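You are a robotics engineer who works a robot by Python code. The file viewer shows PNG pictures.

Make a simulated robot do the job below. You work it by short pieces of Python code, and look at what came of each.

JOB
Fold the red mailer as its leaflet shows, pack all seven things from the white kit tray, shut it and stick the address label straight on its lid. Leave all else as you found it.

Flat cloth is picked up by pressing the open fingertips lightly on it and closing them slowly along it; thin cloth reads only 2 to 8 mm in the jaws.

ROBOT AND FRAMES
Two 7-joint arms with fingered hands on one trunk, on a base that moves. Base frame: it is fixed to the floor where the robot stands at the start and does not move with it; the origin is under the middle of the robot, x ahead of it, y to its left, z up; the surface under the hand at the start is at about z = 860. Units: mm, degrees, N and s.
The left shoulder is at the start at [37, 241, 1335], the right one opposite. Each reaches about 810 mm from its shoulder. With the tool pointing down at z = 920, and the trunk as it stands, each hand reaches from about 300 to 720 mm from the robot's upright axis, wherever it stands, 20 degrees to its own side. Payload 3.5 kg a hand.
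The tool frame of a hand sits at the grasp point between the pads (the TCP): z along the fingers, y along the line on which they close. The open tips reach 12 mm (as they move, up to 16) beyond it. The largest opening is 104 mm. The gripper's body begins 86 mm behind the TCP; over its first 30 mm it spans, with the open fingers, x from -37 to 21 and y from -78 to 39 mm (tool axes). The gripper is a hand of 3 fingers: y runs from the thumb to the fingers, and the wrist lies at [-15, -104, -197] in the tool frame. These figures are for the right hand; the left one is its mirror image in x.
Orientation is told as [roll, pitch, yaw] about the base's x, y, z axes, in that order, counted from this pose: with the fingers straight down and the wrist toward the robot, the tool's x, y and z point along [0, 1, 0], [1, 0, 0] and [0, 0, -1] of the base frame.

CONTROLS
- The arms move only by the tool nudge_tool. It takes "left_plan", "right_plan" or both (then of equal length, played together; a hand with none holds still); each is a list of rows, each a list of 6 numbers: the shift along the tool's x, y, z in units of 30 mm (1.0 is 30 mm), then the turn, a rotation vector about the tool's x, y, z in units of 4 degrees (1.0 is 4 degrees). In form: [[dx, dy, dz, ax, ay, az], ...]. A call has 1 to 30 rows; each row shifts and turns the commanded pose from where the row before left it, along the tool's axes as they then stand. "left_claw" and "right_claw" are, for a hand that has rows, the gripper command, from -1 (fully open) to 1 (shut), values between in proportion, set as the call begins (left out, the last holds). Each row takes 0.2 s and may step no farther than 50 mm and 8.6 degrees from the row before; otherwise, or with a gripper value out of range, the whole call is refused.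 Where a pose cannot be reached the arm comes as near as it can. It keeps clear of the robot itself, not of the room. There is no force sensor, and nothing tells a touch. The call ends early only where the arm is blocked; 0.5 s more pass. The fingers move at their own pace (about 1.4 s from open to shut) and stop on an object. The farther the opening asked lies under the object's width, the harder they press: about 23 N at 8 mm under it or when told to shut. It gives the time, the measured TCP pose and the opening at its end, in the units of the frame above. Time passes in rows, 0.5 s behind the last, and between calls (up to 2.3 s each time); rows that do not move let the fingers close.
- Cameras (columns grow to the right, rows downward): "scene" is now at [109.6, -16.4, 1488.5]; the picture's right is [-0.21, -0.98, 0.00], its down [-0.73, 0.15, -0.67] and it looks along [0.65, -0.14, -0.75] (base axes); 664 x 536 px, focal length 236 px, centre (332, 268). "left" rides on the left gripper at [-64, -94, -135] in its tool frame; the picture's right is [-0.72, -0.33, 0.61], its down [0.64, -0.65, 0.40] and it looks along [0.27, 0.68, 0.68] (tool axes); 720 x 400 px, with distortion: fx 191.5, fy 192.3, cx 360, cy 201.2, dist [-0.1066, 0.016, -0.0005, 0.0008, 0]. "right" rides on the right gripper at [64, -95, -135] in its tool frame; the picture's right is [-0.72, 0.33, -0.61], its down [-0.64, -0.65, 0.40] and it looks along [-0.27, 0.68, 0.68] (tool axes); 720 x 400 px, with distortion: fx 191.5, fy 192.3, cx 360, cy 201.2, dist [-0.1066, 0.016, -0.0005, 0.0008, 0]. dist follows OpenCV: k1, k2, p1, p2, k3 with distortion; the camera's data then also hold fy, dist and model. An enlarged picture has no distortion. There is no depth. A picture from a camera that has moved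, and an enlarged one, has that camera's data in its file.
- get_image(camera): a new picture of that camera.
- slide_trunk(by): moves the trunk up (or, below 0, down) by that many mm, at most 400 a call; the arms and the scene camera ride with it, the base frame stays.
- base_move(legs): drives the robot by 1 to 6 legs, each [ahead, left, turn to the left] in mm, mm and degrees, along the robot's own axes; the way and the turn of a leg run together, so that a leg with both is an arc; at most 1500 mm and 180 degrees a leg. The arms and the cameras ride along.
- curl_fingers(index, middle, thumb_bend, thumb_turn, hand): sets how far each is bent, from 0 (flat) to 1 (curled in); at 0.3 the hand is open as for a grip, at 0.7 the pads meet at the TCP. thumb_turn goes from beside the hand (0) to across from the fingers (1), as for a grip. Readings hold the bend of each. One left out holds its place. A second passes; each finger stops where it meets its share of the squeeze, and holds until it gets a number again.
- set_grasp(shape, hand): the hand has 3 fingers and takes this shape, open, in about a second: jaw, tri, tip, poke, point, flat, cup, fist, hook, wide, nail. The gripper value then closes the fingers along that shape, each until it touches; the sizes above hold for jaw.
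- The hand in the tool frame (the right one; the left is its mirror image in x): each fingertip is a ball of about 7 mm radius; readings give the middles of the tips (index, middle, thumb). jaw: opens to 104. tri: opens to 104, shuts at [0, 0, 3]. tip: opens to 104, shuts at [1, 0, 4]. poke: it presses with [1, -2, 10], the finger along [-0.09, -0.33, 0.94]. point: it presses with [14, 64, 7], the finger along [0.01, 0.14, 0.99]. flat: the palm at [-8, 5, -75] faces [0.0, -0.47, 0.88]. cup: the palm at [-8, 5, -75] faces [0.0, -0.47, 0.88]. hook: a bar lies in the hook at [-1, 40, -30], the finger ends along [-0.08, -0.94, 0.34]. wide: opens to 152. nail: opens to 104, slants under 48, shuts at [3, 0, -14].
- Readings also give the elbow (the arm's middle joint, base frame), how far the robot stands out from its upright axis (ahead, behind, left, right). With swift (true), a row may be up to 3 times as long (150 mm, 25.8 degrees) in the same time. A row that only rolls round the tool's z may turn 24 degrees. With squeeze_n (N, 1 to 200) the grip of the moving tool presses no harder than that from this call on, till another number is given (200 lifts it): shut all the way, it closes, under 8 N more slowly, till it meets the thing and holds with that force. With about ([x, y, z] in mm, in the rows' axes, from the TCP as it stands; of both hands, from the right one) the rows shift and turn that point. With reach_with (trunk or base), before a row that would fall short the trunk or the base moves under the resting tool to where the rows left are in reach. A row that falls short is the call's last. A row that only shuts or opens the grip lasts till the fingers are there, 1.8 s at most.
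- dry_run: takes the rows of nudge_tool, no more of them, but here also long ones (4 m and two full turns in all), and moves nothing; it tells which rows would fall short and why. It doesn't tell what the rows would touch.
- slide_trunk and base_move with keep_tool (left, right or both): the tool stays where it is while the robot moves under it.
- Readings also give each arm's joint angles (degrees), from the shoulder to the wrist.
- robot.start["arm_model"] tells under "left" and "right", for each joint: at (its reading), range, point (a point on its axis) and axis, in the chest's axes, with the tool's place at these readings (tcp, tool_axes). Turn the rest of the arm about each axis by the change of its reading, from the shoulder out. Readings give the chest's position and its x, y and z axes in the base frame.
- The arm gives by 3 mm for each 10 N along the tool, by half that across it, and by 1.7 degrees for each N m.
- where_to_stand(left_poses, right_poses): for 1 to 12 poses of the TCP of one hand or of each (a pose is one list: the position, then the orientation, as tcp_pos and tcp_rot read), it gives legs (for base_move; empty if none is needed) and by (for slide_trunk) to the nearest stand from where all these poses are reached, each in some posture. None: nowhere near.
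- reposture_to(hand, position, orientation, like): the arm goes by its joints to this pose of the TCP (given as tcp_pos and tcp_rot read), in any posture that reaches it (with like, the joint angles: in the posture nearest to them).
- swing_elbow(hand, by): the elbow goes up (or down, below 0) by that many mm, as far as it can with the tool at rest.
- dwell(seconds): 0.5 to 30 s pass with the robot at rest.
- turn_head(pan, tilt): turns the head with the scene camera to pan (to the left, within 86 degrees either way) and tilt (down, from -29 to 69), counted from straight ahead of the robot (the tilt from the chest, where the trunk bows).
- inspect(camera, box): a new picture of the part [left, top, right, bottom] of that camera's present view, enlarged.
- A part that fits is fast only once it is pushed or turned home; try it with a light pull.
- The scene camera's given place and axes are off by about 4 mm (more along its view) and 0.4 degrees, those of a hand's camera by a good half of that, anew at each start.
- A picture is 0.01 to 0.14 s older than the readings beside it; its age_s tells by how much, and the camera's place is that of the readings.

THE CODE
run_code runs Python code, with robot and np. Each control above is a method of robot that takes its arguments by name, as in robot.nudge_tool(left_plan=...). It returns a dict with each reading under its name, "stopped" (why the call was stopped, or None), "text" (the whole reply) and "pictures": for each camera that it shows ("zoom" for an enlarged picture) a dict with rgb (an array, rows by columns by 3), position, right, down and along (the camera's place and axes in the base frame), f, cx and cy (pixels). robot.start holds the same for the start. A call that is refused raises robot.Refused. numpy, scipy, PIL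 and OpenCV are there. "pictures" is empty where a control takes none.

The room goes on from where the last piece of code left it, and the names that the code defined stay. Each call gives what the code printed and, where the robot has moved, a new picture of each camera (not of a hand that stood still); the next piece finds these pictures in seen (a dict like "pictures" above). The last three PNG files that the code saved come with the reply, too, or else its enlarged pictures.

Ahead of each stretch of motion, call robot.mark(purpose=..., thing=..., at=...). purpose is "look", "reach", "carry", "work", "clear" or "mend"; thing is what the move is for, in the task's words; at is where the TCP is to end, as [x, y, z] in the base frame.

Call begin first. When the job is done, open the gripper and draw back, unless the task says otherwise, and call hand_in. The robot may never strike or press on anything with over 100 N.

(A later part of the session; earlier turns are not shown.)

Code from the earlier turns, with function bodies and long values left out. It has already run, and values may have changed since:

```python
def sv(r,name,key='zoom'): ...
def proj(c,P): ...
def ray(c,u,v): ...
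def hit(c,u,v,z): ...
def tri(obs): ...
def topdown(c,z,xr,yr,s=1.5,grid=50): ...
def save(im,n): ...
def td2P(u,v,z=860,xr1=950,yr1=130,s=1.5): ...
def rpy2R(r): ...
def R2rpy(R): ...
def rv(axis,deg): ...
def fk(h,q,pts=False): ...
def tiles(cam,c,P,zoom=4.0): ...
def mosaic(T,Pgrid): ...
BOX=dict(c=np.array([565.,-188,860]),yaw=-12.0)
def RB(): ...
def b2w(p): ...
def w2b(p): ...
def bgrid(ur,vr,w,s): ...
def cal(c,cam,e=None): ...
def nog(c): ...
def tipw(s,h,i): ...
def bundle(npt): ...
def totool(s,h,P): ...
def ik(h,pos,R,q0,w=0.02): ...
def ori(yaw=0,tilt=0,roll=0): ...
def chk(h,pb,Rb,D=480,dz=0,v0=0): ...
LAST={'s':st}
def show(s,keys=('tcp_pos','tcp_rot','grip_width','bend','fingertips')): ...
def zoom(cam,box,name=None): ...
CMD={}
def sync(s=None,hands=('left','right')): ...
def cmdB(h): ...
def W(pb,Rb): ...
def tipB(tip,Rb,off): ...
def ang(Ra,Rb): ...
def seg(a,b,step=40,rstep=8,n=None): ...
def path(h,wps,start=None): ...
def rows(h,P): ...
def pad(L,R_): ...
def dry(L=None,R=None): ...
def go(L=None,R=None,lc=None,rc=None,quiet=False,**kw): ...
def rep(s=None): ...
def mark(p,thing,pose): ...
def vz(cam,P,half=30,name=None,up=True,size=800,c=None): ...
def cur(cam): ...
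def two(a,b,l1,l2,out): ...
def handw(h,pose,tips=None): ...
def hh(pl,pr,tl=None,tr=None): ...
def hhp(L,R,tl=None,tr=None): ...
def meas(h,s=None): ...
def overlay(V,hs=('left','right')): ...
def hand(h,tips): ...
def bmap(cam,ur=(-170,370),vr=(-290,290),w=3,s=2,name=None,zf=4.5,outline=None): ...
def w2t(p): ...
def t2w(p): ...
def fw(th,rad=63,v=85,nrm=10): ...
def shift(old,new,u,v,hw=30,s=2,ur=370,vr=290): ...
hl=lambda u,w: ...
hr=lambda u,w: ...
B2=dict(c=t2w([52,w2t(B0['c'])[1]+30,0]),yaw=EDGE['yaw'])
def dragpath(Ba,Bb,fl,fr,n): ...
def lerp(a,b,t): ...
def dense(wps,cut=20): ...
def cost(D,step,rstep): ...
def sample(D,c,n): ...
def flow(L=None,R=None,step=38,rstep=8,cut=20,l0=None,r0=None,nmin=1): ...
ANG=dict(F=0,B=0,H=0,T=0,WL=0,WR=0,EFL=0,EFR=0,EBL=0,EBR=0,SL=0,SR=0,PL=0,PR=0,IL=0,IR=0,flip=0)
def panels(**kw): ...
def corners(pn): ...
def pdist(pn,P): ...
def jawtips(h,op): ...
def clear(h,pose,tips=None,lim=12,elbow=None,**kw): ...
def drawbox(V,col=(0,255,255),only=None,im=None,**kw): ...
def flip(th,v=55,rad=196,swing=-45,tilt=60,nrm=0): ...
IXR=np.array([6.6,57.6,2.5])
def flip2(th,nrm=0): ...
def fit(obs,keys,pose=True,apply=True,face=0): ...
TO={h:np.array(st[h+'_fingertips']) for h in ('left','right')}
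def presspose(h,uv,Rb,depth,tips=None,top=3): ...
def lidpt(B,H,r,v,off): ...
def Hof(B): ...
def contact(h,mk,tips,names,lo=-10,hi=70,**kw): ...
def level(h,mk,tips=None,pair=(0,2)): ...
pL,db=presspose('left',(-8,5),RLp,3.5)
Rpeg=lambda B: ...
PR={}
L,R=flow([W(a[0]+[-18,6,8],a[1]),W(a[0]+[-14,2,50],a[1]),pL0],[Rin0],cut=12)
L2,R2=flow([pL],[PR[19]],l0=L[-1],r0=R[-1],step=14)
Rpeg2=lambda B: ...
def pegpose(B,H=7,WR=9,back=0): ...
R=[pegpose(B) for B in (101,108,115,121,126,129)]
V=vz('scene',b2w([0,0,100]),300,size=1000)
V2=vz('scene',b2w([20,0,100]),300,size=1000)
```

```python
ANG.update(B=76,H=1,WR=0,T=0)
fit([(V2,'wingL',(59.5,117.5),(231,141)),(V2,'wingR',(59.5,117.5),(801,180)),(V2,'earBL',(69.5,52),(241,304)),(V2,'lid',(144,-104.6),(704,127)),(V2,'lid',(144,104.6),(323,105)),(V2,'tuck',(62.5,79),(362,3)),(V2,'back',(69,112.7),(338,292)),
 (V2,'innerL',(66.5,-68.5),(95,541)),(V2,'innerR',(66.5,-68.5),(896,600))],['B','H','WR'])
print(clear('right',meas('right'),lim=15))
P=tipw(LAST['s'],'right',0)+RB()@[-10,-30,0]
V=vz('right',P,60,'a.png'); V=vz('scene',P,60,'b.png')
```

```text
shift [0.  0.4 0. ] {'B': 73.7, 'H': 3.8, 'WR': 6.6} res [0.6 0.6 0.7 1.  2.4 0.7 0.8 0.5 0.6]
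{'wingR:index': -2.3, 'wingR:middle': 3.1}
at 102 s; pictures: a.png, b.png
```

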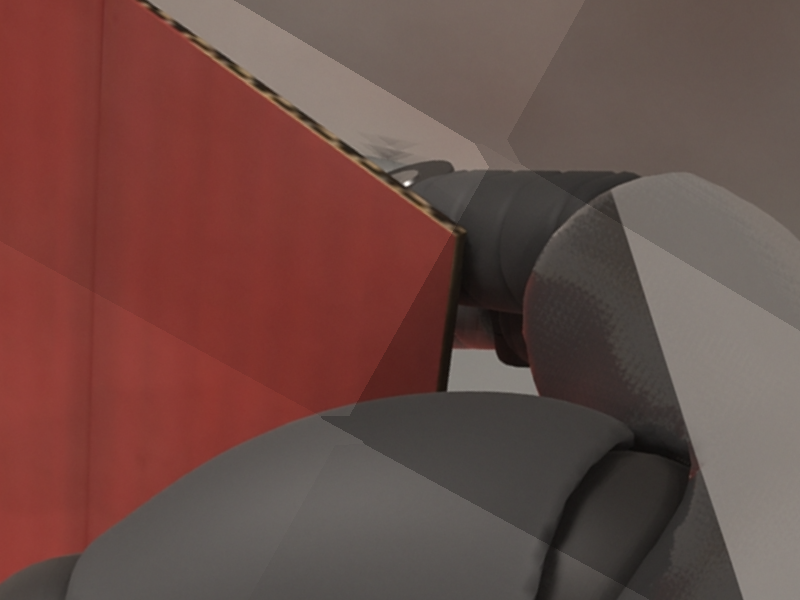

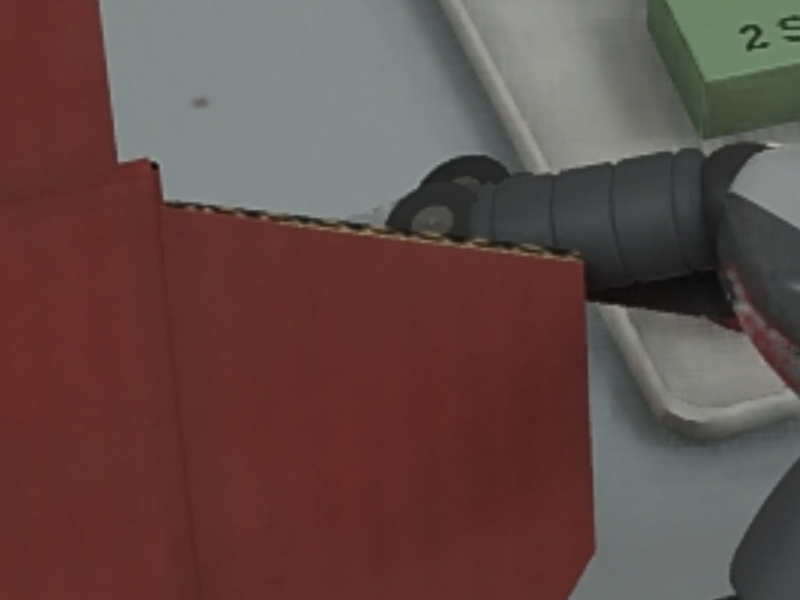

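```python
def pegpose(B,H=1,WR=0,back=0,hi=45):
    kw=dict(B=B,H=H,WR=WR); Rb=rv([0,0,1],np.interp(B,[40,80],[-8,0]))@rv([0,1,0],np.interp(B,[30,78],[25,0]))@Rpeg2(B); mk=lambda off: tipB(lidpt(B,H,100,-113,off),Rb,IXR)
    return mk(contact('right',mk,TO['right'],['lid','wingR'],hi=hi,**kw)+back)
R=[pegpose(B) for B in (70,63,56,50)]
t=dry(None,R)
mark('clear','red mailer back wall',R[-1])
s=go(None,R)
V2=vz('scene',b2w([60,0,100]),300,size=1000); save(drawbox(V2,B=55,H=1,WR=0),'a.png')
P=tipw(LAST['s'],'right',0)+RB()@[-10,-30,0]; V=vz('scene',P,60,'b.png')
```

```text
every row is in reach
right fingertips at the last pose, as now bent (base frame): [[666.0, -287.0, 962.0], [661.0, -290.0, 946.0], [554.0, -261.0, 987.0]]
t 104.0 stopped None
L B [-8.4  3.2 12.8] rpy [ 68.6  -2.9 -81.9] err [-0.2 -1.3  3.1] [ 0.2 -0.4 -0.2] w 95.0 jaw [0.35, 0.3, 0.36, 0.99] q [-10  12 -45  96 -77 -18   7]
   tips [[-6.0, 50.0, 5.0], [11.1, 59.2, 3.7], [0.3, -59.1, 0.9]] B [[1.1, -46.2, 7.9], [7.3, -53.8, 24.8], [-15.7, 61.8, 9.8]]
R B [ 157.9 -112.6  113. ] rpy [72.2 14.5 -5.8] err [-0.1 -1.2 -0.5] [-0.3 -0.1  0.3] w 103.9 jaw [0.3, 0.3, 0.3, 0.97] q [ 27  21 -27  72  87 -40  25]
   tips [[5.8, 59.0, 3.0], [-11.1, 59.6, 4.1], [0.0, -58.2, 1.0]] B [[216.3, -113.9, 102.7], [212.4, -117.6, 86.6], [101.8, -105.9, 127.3]]
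at 113 s; pictures: scene, right, left, a.png, b.png
```

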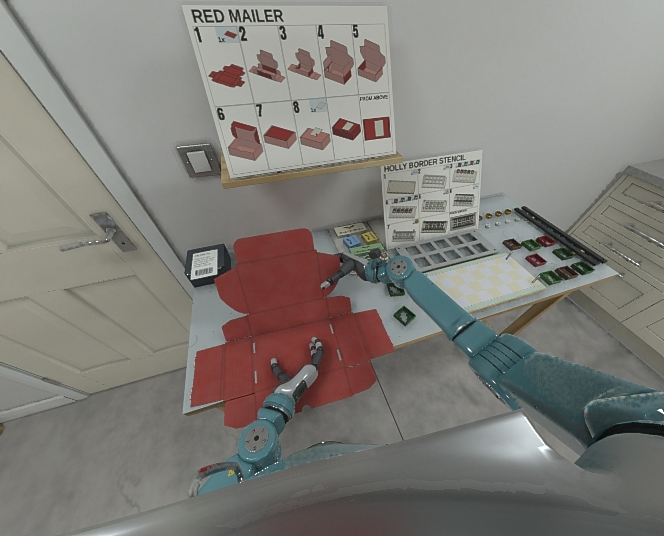

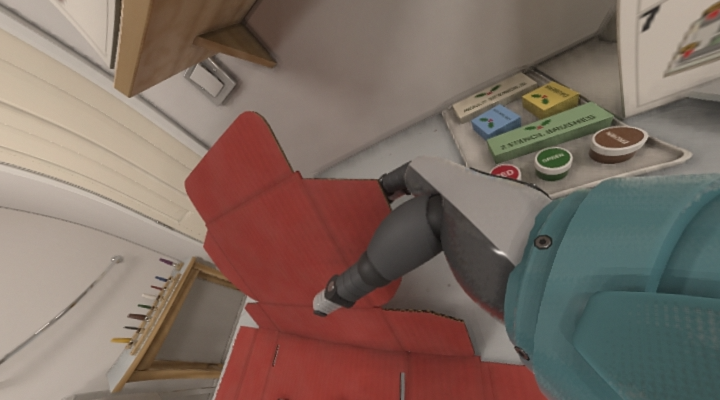

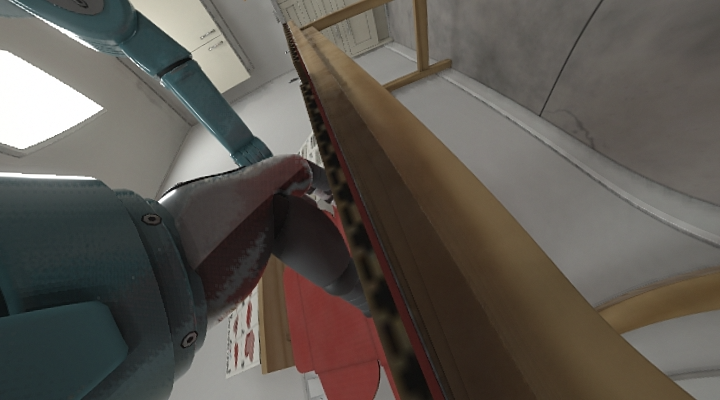

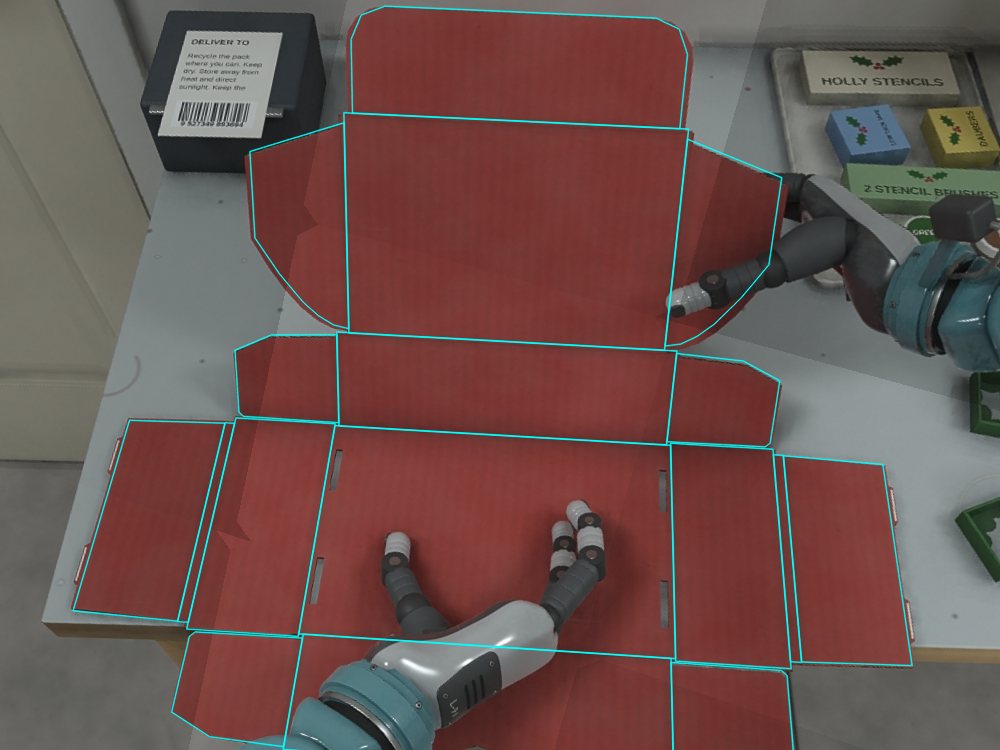

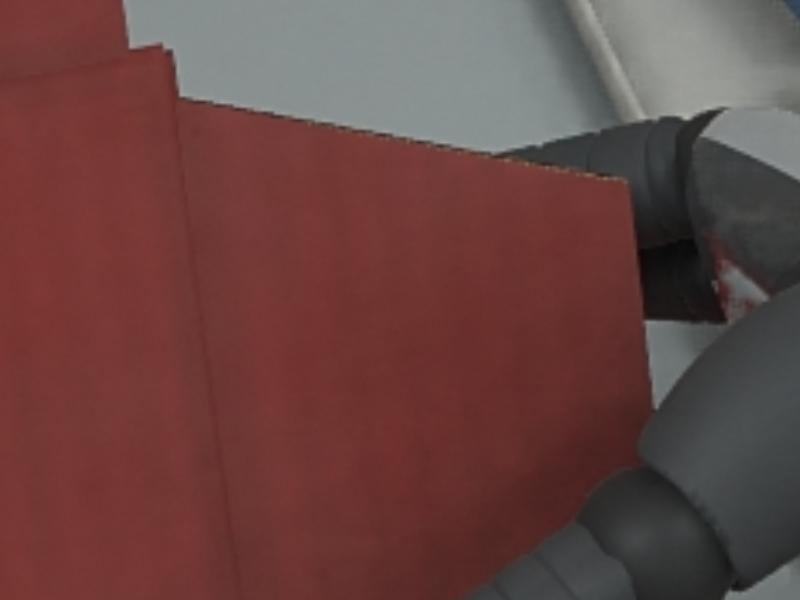

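```python
ANG.update(B=57,H=1,WR=0,T=0)
V3=vz('right',b2w([130,0,110]),170,size=900)
fit([(V2,'wingL',(59.5,117.5),(245,156)),(V2,'wingR',(59.5,117.5),(787,183)),(V2,'earBL',(69.5,52),(235,350)),(V2,'earBR',(69.5,52),(780,382)),(V2,'lid',(144,-104.6),(694,131)),(V2,'lid',(144,104.6),(343,113)),(V2,'back',(69,112.7),(337,333)),(V2,'back',(69,-112.7),(677,351)),
 (V2,'innerL',(66.5,-68.5),(73,610)),(V2,'innerR',(66.5,-68.5),(912,665))],['B','H','WR'])
print(clear('right',meas('right'),lim=25)); save(drawbox(V3),'a.png')
LAST['s']=robot.dwell(seconds=3)
V4=vz('right',b2w([130,0,110]),170,size=900); save(drawbox(V4),'b.png')
```

```text
shift [ 0.3 -0.6 -0.1] {'B': 57.0, 'H': 2.3, 'WR': 4.8} res [1.6 0.3 0.2 0.7 1.7 1.7 0.4 0.7 0.5 0.3]
{'wingR:palm': 22.5, 'wingR:index': 19.5, 'wingR:thumb': 17.7}
at 132 s; pictures: scene, a.png, b.png
```

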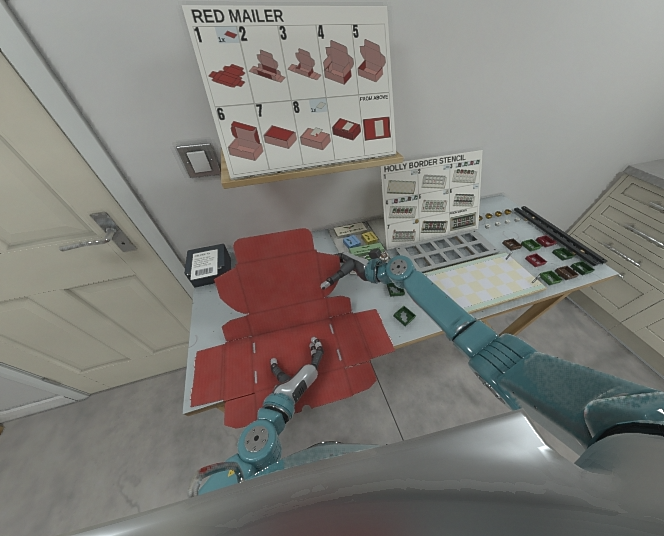

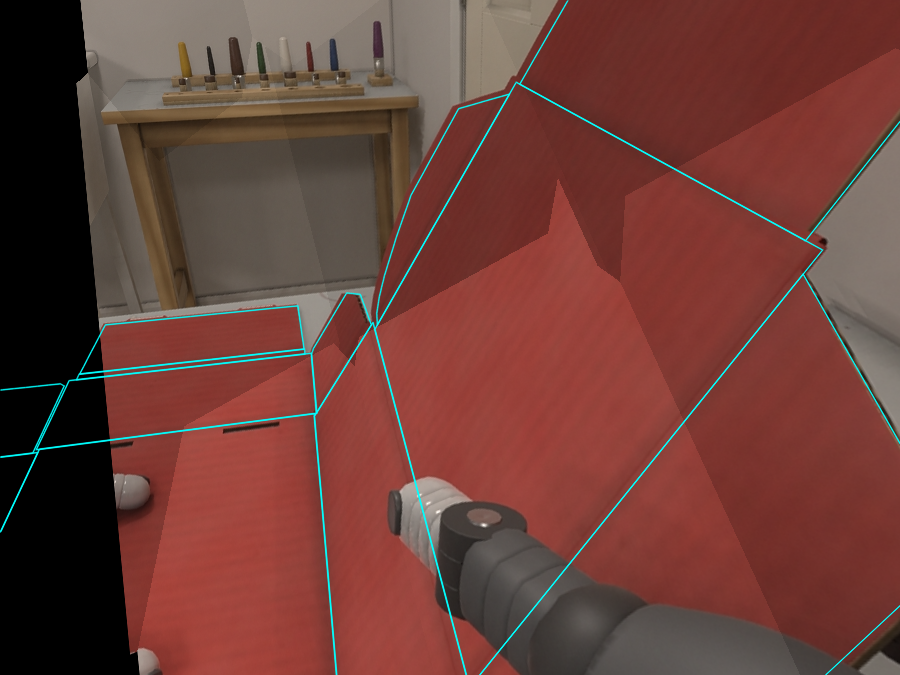

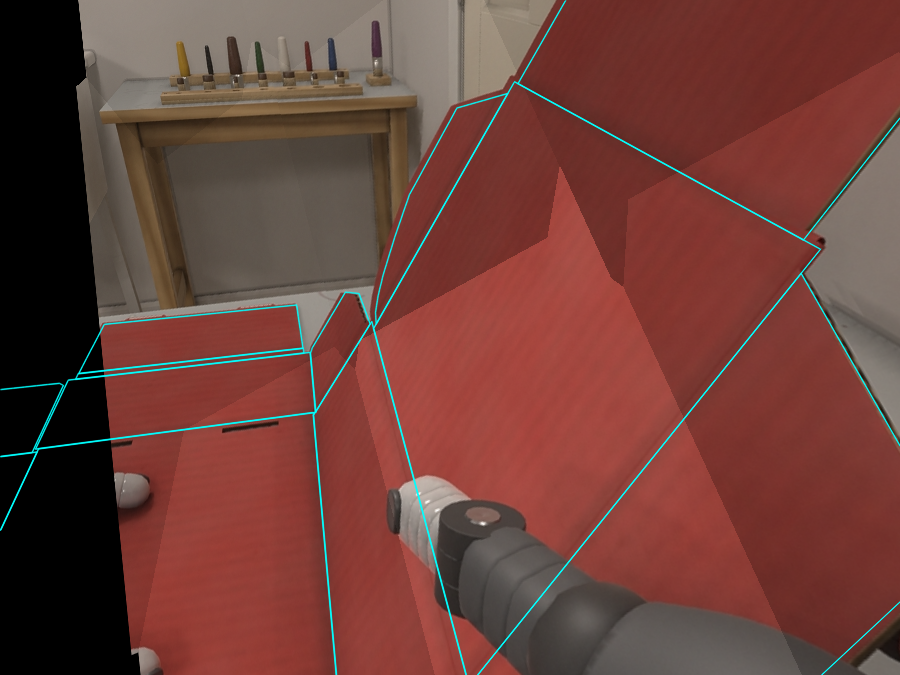

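```python
for B in (135,140,145,150,155): print(B,{k:v for k,v in clear('left',meas('left'),B=B,H=7,lim=20,elbow=LAST['s']['left_elbow']).items() if k[:3] in('lid','tuc','win','bac','ear')})
print(w2b(LAST['s']['left_elbow']))
RLs=level('left',lambda t:ori(-15,t,-15),pair=(1,2)); pS,db=presspose('left',(-3,222),RLs,4.5); print(db,R2rpy(RLs))
for B in (90,130,150,172): print(B,{k:v for k,v in clear('left',pS,TO['left'],B=B,H=7,lim=25).items() if k[:3] in('lid','tuc','win','bac','ear')})
```

```text
135 {}
140 {'back:middletip': 15.9, 'lid:middle': 18.2, 'lid:middletip': 16.1}
145 {'back:middle': 17.7, 'back:middletip': 10.1, 'lid:flange': 13.3, 'lid:palm': 10.5, 'lid:middle': 10.7, 'lid:middletip': 10.1, 'tuck:wrist': -0.2, 'tuck:flange': 4.7, 'tuck:palm': 14.0}
150 {'back:middle': 13.4, 'back:middletip': 4.1, 'lid:flange': -1.0, 'lid:palm': -4.6, 'lid:middle': 3.1, 'lid:middletip': 3.1, 'lid:thumb': 17.1, 'tuck:wrist': -23.0, 'tuck:flange': -16.5, 'tuck:palm': -4.6}
155 {'back:indextip': 15.9, 'back:middle': 10.6, 'back:middletip': -1.9, 'lid:flange': -8.9, 'lid:palm': -22.2, 'lid:index': 11.6, 'lid:indextip': 13.6, 'lid:middle': -9.2, 'lid:middletip': -4.5, 'lid:thumb': 1.1, 'lid:thumbtip': 15.8, 'tuck:wrist': -40.1, 'tuck:flange': -37.9, 'tuck:palm': -23.3, 'tuck:thumb': 16.7, 'tuck:forearm': 13.8, 'wingL:flange': 16.5}
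[-376.1  291.6  179.4]
[4.9 0.1 0. ] [-15.   -1.4 -14.6]
90 {'earBL:index': 21.2, 'earBL:indextip': 20.1}
130 {'earBL:index': 13.5, 'earBL:indextip': 12.4}
150 {'earBL:index': 15.7, 'earBL:indextip': 10.6}
172 {'earBL:index': 21.9, 'earBL:indextip': 11.1}
at 132 s; pictures: none, as the robot has not moved
```

```python
R=[pegpose(B,H,WRr) for B,H,WRr in ((57,2,5),(65,3,5),(75,4,6),(86,5,7),(97,6,7),(108,7,7),(119,7,7),(129,7,7),(137,7,7),(143,7,7),(147,7,7))]
print(hhp([CMD['left']],R,tr=TO['right'])); t=dry(None,R)
mark('work','red mailer back wall',R[-1])
s=go(None,R)
LAST['s']=robot.dwell(seconds=8)
V=vz('scene',b2w([0,0,100]),300,size=1000); save(drawbox(V,B=147,H=7),'b.png')
s=go(None,[pegpose(B,2,5) for B in (142,133,122,111,100,90,81,73)])
V2=vz('scene',b2w([20,0,100]),300,size=1000); save(drawbox(V2,B=80),'a.png')
```

```text
(78.9, 'middle', 'middletip', 10)
every row is in reach
right fingertips at the last pose, as now bent (base frame): [[390.0, -247.0, 962.0], [390.0, -252.0, 945.0], [273.0, -233.0, 956.0]]
t 137.3 stopped None
L B [-7.2  3.7 13. ] rpy [ 68.4  -3.3 -81.8] err [ 1.2 -1.4  3.3] [-0.2 -0.2 -0.1] w 89.2 jaw [0.37, 0.3, 0.38, 0.98] q [-10  12 -45  96 -78 -18   8]
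   tips [[-6.0, 50.0, 5.0], [11.1, 59.2, 3.7], [0.1, -55.5, 0.9]] B [[2.4, -45.7, 8.5], [8.6, -53.2, 25.4], [-14.3, 58.7, 9.6]]
R B [-119.2 -120.1   96.7] rpy [69.8 -0.4 -0.4] err [ 2.3 -2.5 -1.5] [-0.2 -0.4 -0.4] w 103.8 jaw [0.3, 0.28, 0.3, 0.97] q [-29  33 -11 116 103 -30 -13]
   tips [[5.8, 59.0, 3.0], [-9.8, 62.3, 4.3], [0.0, -58.2, 1.0]] B [[-60.2, -115.7, 101.5], [-56.8, -119.9, 86.5], [-177.4, -118.8, 95.9]]
t 154.2 stopped None
L B [-7.4  3.6 13. ] rpy [ 68.4  -3.2 -81.8] err [ 1.1 -1.5  3.3] [-0.1 -0.2 -0.1] w 89.5 jaw [0.37, 0.3, 0.38, 0.98] q [-10  12 -45  96 -78 -18   8]
   tips [[-5.2, 49.1, 4.5], [11.1, 59.2, 3.7], [0.1, -55.5, 0.9]] B [[1.9, -44.9, 9.3], [8.4, -53.3, 25.2], [-14.5, 58.6, 9.7]]
R B [  93.4 -116.2  151.1] rpy [72.5  2.5 -1.4] err [-0.4 -0.2 -1.5] [-0.  -0.1  0. ] w 103.2 jaw [0.3, 0.3, 0.3, 0.97] q [ 15  29 -23  91  92 -37  16]
   tips [[5.8, 59.0, 3.0], [-10.5, 58.2, 4.0], [0.0, -59.0, 2.9]] B [[152.7, -113.0, 153.2], [151.1, -116.9, 137.4], [34.5, -112.0, 152.8]]
at 161 s; pictures: scene, right, b.png, a.png
```

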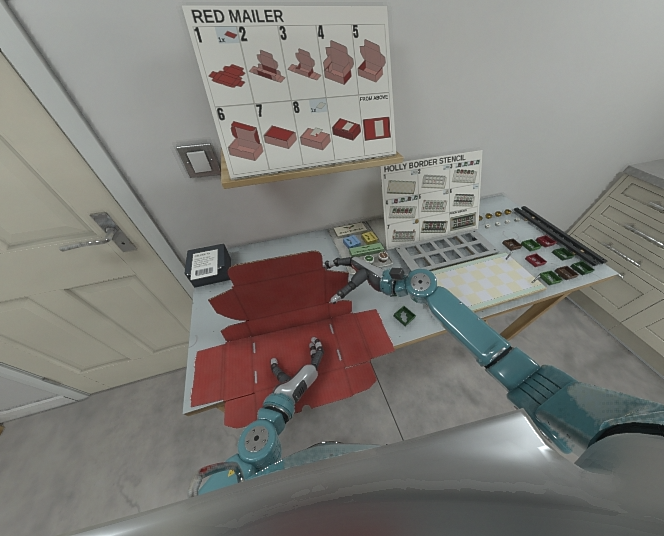

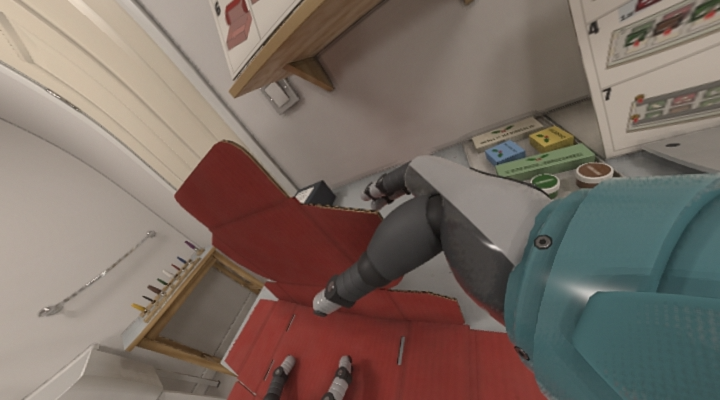

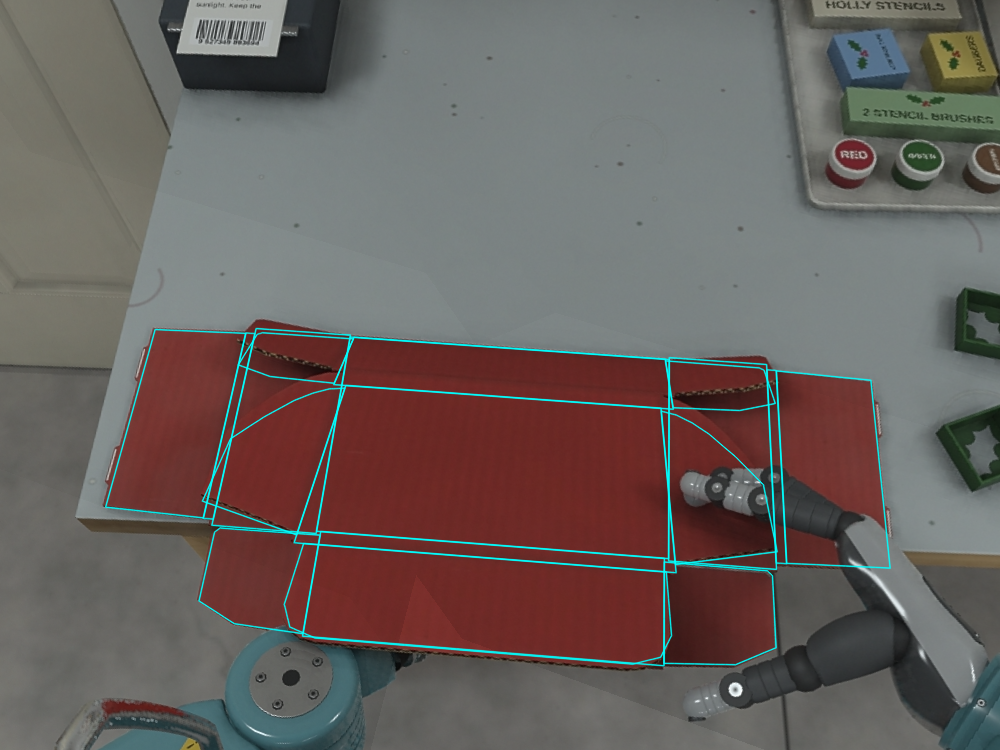

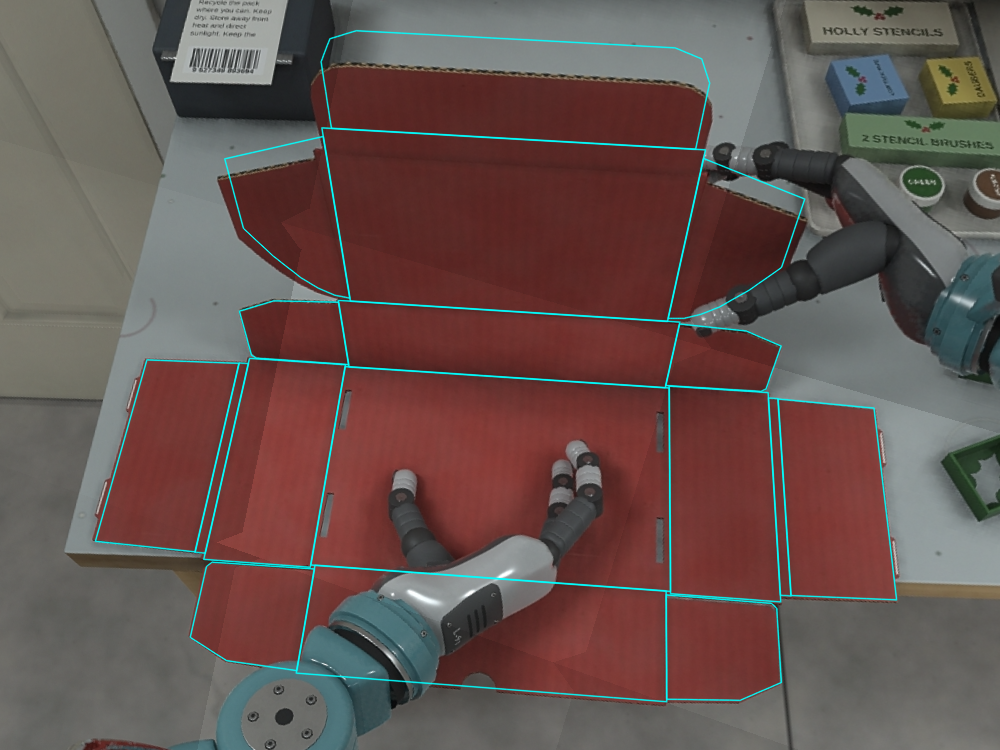

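```python
ANG.update(B=140,H=18,WR=5)
fit([(V,'wingL',(59.5,117.5),(203,495)),(V,'wingR',(59.5,117.5),(777,549)),(V,'earBL',(69.5,52),(240,340)),(V,'earBR',(69.5,52),(772,378)),(V,'earBL',(0,67.2),(335,370)),(V,'earBR',(0,67.2),(668,397)),(V,'tuck',(62.5,-79),(640,667)),(V,'tuck',(62.5,79),(325,646)),(V,'wingR',(0,138),(675,564)),(V,'wingL',(0,138),(297,532))],['B','H','WR','EBL','EBR'],pose=False,apply=False)
ANG.update(B=80,H=8,WR=5)
V3=vz('right',b2w([90,0,130]),190,size=900)
fit([(V2,'wingL',(59.5,117.5),(219,178)),(V2,'wingR',(59.5,117.5),(806,218)),(V2,'earBL',(69.5,52),(240,311)),(V2,'earBR',(69.5,52),(781,346)),(V2,'lid',(144,-104.6),(711,173)),(V2,'lid',(144,104.6),(315,150)),(V2,'back',(69,112.7),(339,301)),(V2,'back',(69,-112.7),(680,322)),
 (V2,'innerL',(66.5,-68.5),(95,542)),(V2,'innerR',(66.5,-68.5),(896,601))],['B','H','WR'])
save(drawbox(V3),'a.png'); print(clear('right',meas('right'),lim=25))
```

```text
shift [0. 0. 0.] {'B': 139.7, 'H': 18.5, 'WR': 5.2, 'EBL': -9.5, 'EBR': -9.8} res [1.7 0.6 1.5 3.7 1.2 4.1 4.6 4.8 0.7 0.8]
shift [-0.8 -0.4 -0. ] {'B': 79.5, 'H': 9.7, 'WR': 3.9} res [0.5 0.6 0.4 0.2 2.1 0.8 0.6 0.1 0.1 0.5]
{'wingR:thumb': 17.3}
at 168 s; pictures: a.png
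```

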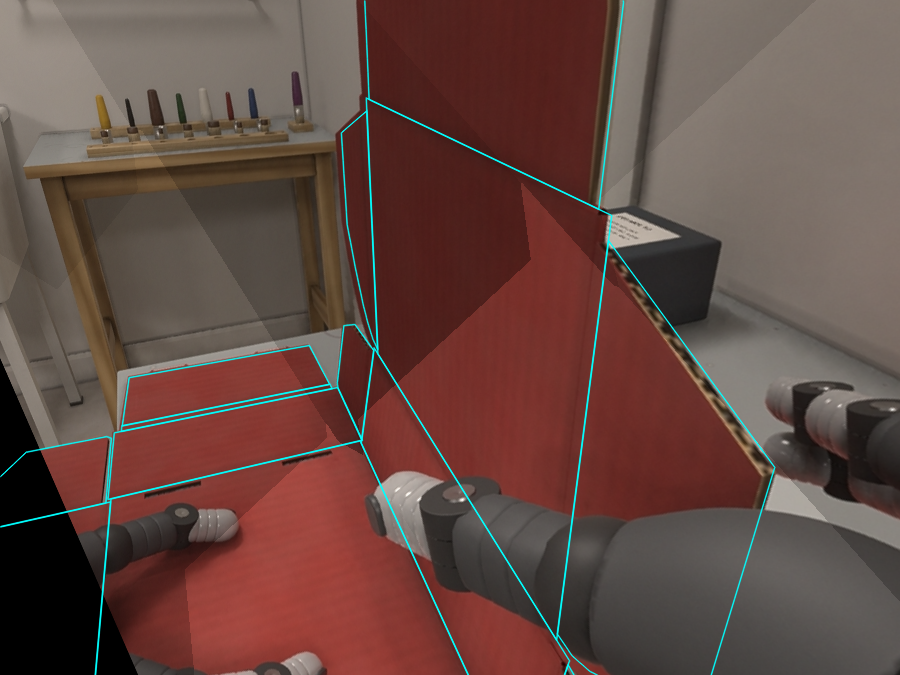

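```python
Bnow=dict(BOX); BOX.update(B2); BOX['c']=b2w([1.3,-3.5,0])
def handcam(pose):
    p,R=pose; return dict(position=p+R@[-64,-94,-135],right=R@[-0.72,-0.33,0.61],down=R@[0.64,-0.65,0.40],along=R@[0.27,0.68,0.68],f=191.5,fy=192.3,cx=360,cy=201.2,dist=[-0.1066,0.016,-0.0005,0.0008,0])
ca=handcam(W((-123.6,55.1,3.9),rpy2R([0.3,-60.2,-45.4]))); cb=handcam(W((-119.6,70.3,0.1),rpy2R([-0.1,-46,-55])))
BOX.update(Bnow)
def plane(c,a,b):
    o,d1=ray(c,*a); _,d2=ray(c,*b); n=np.cross(d1,d2); return n/np.linalg.norm(n),o
for A_,B_ in [(((60,110),(200,320)),((200,75),(440,325))),(((440,75),(560,250)),((440,70),(560,250))),(((500,35),(640,118)),((490,55),(620,170)))]:
    n1,o1=plane(ca,*A_); n2,o2=plane(cb,*B_)
    for z in (760,860,1000,1100):
        xy=np.linalg.solve([n1[:2],n2[:2]],[n1@o1-n1[2]*z,n2@o2-n2[2]*z]); print(z,w2b([*xy,z]),end=' | ')
    print()
print('axis',w2b([96.8,-87,860]),w2b(ca['position']),w2b(cb['position']))
```

```text
760 [-238.5  117.3 -100. ] | 860 [-253.4  131.3    0. ] | 1000 [-274.3  150.9  140. ] | 1100 [-289.2  165.   240. ] | 
760 [-240.3   14.8 -100. ] | 860 [-238.2  -27.3    0. ] | 1000 [-235.3  -86.1  140. ] | 1100 [-233.3 -128.1  240. ] | 
760 [-289.8  -41.2 -100. ] | 860 [-272.5 -131.4    0. ] | 1000 [-248.2 -257.5  140. ] | 1100 [-230.8 -347.7  240. ] | 
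axis [-375.2    2.2    0. ] [-303.7  108.7  -10.7] [-285.9  150.2   26.3]
at 168 s; pictures: none, as the robot has not moved
```

```python
THL=TO['left'][2]; THR=TO['right'][2]
def pathclear(h,P,tips,lim=4,**kw):
    res={}
    for i,p in enumerate(P):
        for k,v in clear(h,p,tips,lim=lim,**kw).items():
            if v<res.get(k,(99,))[0]: res[k]=(v,i)
    return res
def frontpt(F,r,v,off):
    (o,d,ax,n),_=panels(F=F)['front']; return o+d*r+ax*v-n*off
RRp=level('right',lambda t:ori(76,t,0)); pR,db=presspose('right',(22,-48),RRp,4.5); pR0=(pR[0]+[0,0,30],pR[1]); print(db)
FP={}
for F in (0,6,15,27,40,54,68,82,96,109,120,129,136,140):
    Rb=ori(np.interp(F,[0,90],[-42,-30]),np.interp(F,[0,90,140],[66,60,52]))
    r_=np.interp(F,[0,40,140],[52,55,57]); mk=lambda off: tipB(frontpt(F,r_,80,off),Rb,THL)
    off=contact('left',mk,TO['left'],['front'],hi=40,F=F); FP[F]=mk(off)
    print(F,off,clear('left',FP[F],TO['left'],lim=10,F=F),{k:v for k,v in clear('right',pR,TO['right'],lim=12,F=F).items() if 'floor' not in k and 'table' not in k},hh(FP[F],pR,TO['left'],TO['right']))
a=cmdB('left'); b=cmdB('right')
pre=(FP[0][0]+RB()@[-36,10,-3],FP[0][1])
L,R=flow([W(a[0]+[-15,0,32],a[1]),(pre[0]+RB()@[-5,0,55],pre[1]),pre],[W(b[0]+[0,-85,0],b[1]),W((-5,-190,135),ori(30,0,48)),W((15,-75,75),ori(68,0,10)),pR0],cut=22)
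L2,R2=flow([(FP[0][0]-[0,0,2],FP[0][1])],[pR],l0=L[-1],r0=R[-1],step=10)
print(len(L),pathclear('left',L[1:]+L2,TO['left']),pathclear('right',R,TO['right'],lim=10),hhp(L+L2,R+R2,TO['left'],TO['right']))
t=dry(L+L2+list(FP.values())[::3],R+R2)
```

```text
[2.1 0.  2. ]
0 38.0 {'front:thumb': 0.3, 'earFL:thumb': 4.2} {'outerR:thumbtip': 3.2} (106.7, 'middletip', 'index')
6 31.0 {'front:thumb': 0.5, 'front:thumbtip': 6.4, 'earFL:thumb': 6.3} {'outerR:thumbtip': 3.2} (110.4, 'middletip', 'index')
15 24.0 {'front:thumb': 0.4, 'front:thumbtip': 1.8, 'earFL:thumb': 9.8} {'outerR:thumbtip': 3.2} (113.5, 'middletip', 'index')
27 18.0 {'front:thumb': 0.2, 'front:thumbtip': 0.2} {'outerR:thumbtip': 3.2} (113.6, 'middletip', 'palm')
40 13.0 {'front:thumb': 0.8, 'front:thumbtip': 0.0} {'outerR:thumbtip': 3.2} (110.3, 'middletip', 'palm')
54 11.0 {'front:thumb': 3.6, 'front:thumbtip': 0.9} {'outerR:thumbtip': 3.2} (104.6, 'indextip', 'palm')
68 11.0 {'front:thumb': 7.7, 'front:thumbtip': 0.9} {'outerR:thumbtip': 3.2} (98.3, 'indextip', 'palm')
82 11.0 {'front:thumbtip': 0.9} {'outerR:thumbtip': 3.2} (91.3, 'indextip', 'palm')
96 11.0 {'front:thumbtip': 0.9} {'outerR:thumbtip': 3.2} (82.7, 'indextip', 'palm')
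109 11.0 {'front:thumbtip': 0.9} {'outerR:thumbtip': 3.2} (73.1, 'indextip', 'palm')
120 11.0 {'front:thumbtip': 0.9} {'outerR:thumbtip': 3.2} (65.3, 'indextip', 'palm')
129 11.0 {'front:thumbtip': 0.9} {'outerR:thumbtip': 3.2} (59.5, 'indextip', 'palm')
136 11.0 {'front:thumbtip': 0.9} {'outerR:thumbtip': 3.2} (55.4, 'indextip', 'palm')
140 11.0 {'front:thumbtip': 0.9} {'outerR:thumbtip': 3.2} (53.4, 'indextip', 'palm')
16 {'front:thumbtip': (1.9, 10), 'front:thumb': (2.3, 18)} {'wingR:indextip': (3.5, 5), 'wingR:index': (6.3, 5), 'wingR:middletip': (4.3, 5), 'wingR:palm': (8.0, 10)} (106.4, 'middletip', 'index', 19)
every row is in reach
left fingertips at the last pose, as now bent (base frame): [[489.0, -106.0, 992.0], [503.0, -96.0, 1001.0], [440.0, -59.0, 911.0]]
right fingertips at the last pose, as now bent (base frame): [[499.0, -139.0, 866.0], [515.0, -146.0, 865.0], [460.0, -252.0, 867.0]]
at 171 s; pictures: scene
```

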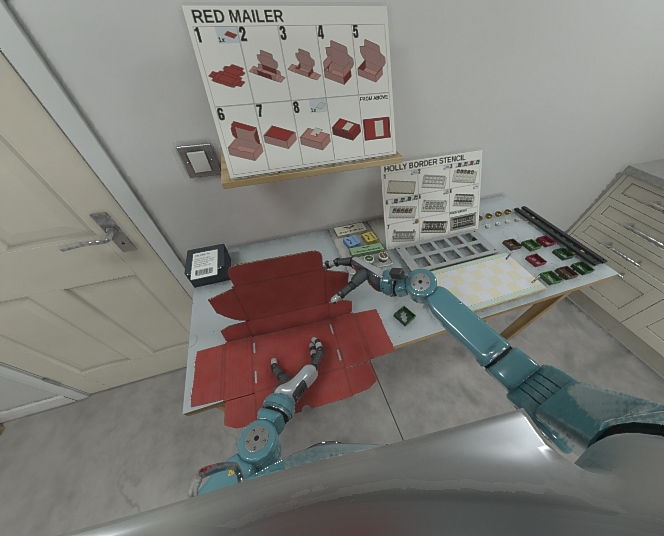

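```python
RRp=level('right',lambda t:ori(76,t,0),pair=(1,2)); pR,db=presspose('right',(22,-46),RRp,4.5); pR0=(pR[0]+[0,0,30],pR[1])
pre=(FP[0][0]+RB()@[-40,10,2],FP[0][1])
L,R=flow([W(a[0]+[-15,0,32],a[1]),(pre[0]+RB()@[-12,0,55],pre[1]),pre],[W(b[0]+[-5,-105,0],b[1]),W((-15,-205,135),ori(30,0,48)),W((10,-75,75),ori(68,0,10)),pR0],cut=22)
L2,R2=flow([(FP[0][0]-[0,0,1],FP[0][1])],[pR],l0=L[-1],r0=R[-1],step=11)
print(len(L),pathclear('left',L[1:]+L2,TO['left']),pathclear('right',R,TO['right'],lim=10))
mark('reach','red mailer front wall',FP[0])
s=go(L+L2,R+R2)
mark('work','red mailer front wall',FP[140])
s=go(list(FP.values())[1:])
LAST['s']=robot.dwell(seconds=9)
V=vz('scene',b2w([-20,0,40]),220,size=1000); save(drawbox(V,F=140),'b.png')
V1=vz('left',b2w([-50,-40,30]),110,size=900); save(drawbox(V1,F=140),'a.png')
```

```text
16 {'front:thumb': (1.5, 18)} {}
t 175.8 stopped None
L B [-110.9   65.4   17.4] rpy [ -0.4 -66.  -41.3] err [-1.3  0.6  0.5] [-0.1  0.1  0.3] w 100.5 jaw [0.3, 0.3, 0.12, 0.97] q [   3   36  -78   81 -132  -65  153]
   tips [[-5.7, 58.0, 2.9], [11.1, 59.2, 3.7], [-0.1, -60.1, 1.1]] B [[-95.0, 43.8, 69.2], [-82.9, 55.6, 69.9], [-128.5, 80.8, -38.0]]
R B [ 24.  -46.   13.1] rpy [-0.3 -1.4 76.1] err [ 2.  -0.   3.6] [ 0.4 -0.4  0. ] w 102.8 jaw [0.3, 0.31, 0.29, 0.97] q [ 32  21 -53  86  59 -58 -40]
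   tips [[5.8, 59.0, 3.0], [-10.7, 58.6, 3.4], [-0.8, -59.6, 0.4]] B [[32.6, 12.7, 11.5], [48.5, 8.3, 11.2], [10.4, -104.1, 11.2]]
t 179.0 stopped None
L B [-8.9 62.4 95.3] rpy [ -0.2 -51.7 -29.9] err [-1.5  0.1  1.3] [ 0.   0.3 -0.1] w 98.4 jaw [0.3, 0.3, 0.34, 0.97] q [  1  41 -59 112 -89 -36 113]
   tips [[-5.7, 58.0, 2.9], [11.1, 59.2, 3.7], [-1.2, -54.7, 2.9]] B [[21.4, 38.4, 139.0], [31.0, 52.2, 139.4], [-36.9, 77.1, 50.6]]
R B [ 25.3 -47.1  14.6] rpy [-0.5 -1.6 75.8] err [ 3.3 -1.1  5.1] [ 0.6 -0.7 -0.3] w 94.2 jaw [0.3, 0.3, 0.38, 0.98] q [ 32  21 -53  86  59 -58 -40]
   tips [[5.8, 59.0, 3.0], [-11.5, 58.5, 3.7], [2.2, -56.8, 1.0]] B [[34.2, 11.6, 13.2], [50.9, 6.9, 12.6], [9.2, -101.5, 12.0]]
at 199 s; pictures: scene, right, left, b.png, a.png
```

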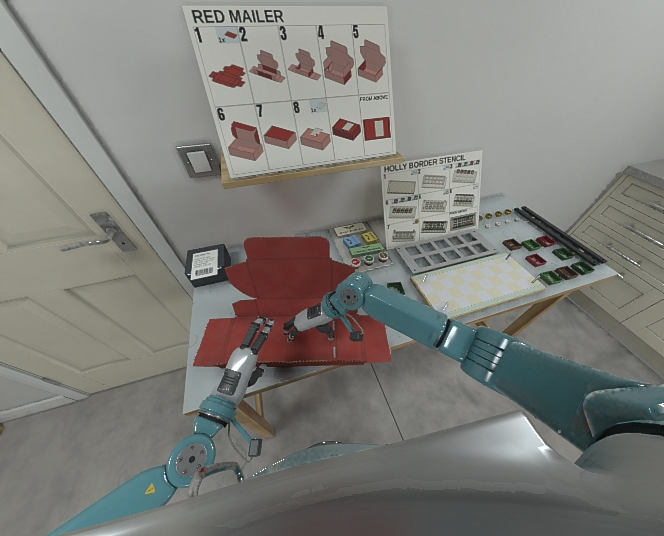

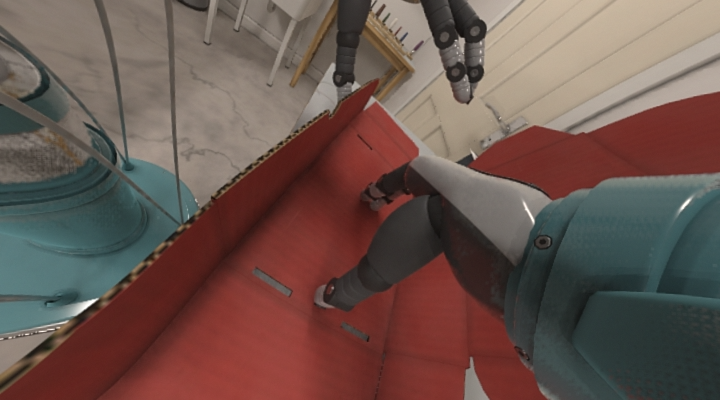

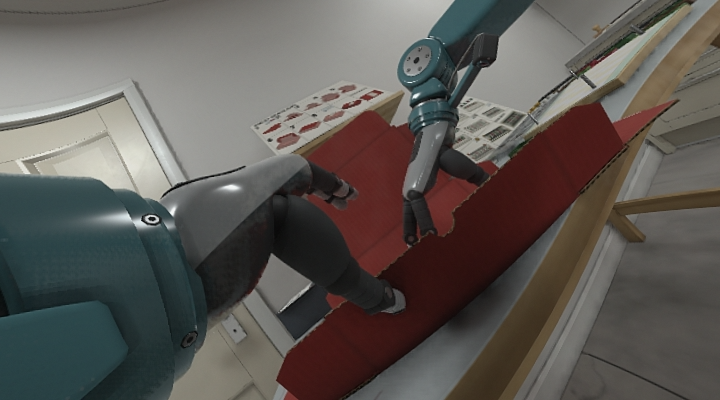

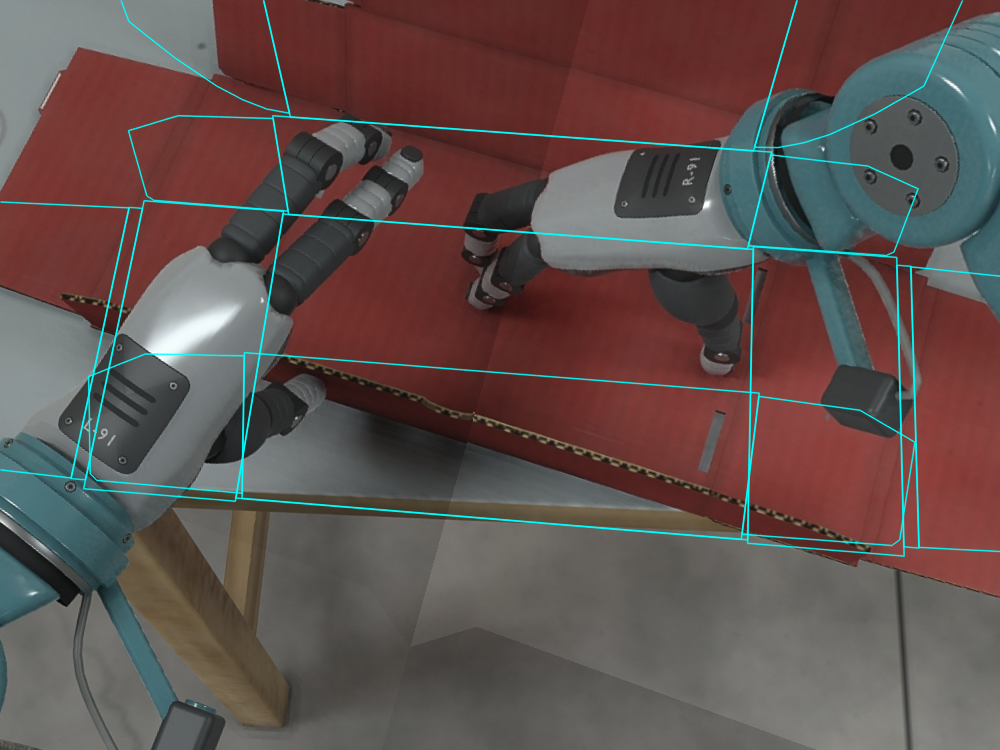

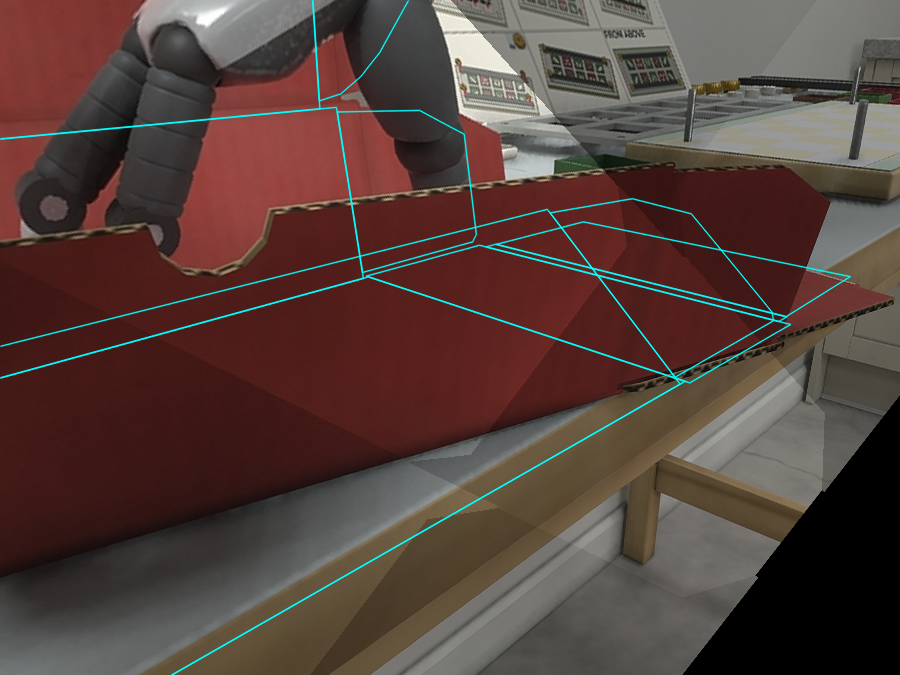

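```python
V=vz('scene',b2w([40,-30,40]),360,size=1100); 
BOX['c']=b2w([28,5,0]); BOX['yaw']-=12; ANG['F']=100
save(drawbox(V),'a.png')
V1=vz('right',b2w([-30,20,30]),170,size=900); save(drawbox(V1),'b.png')
```

```text
at 212 s; pictures: a.png, b.png
```

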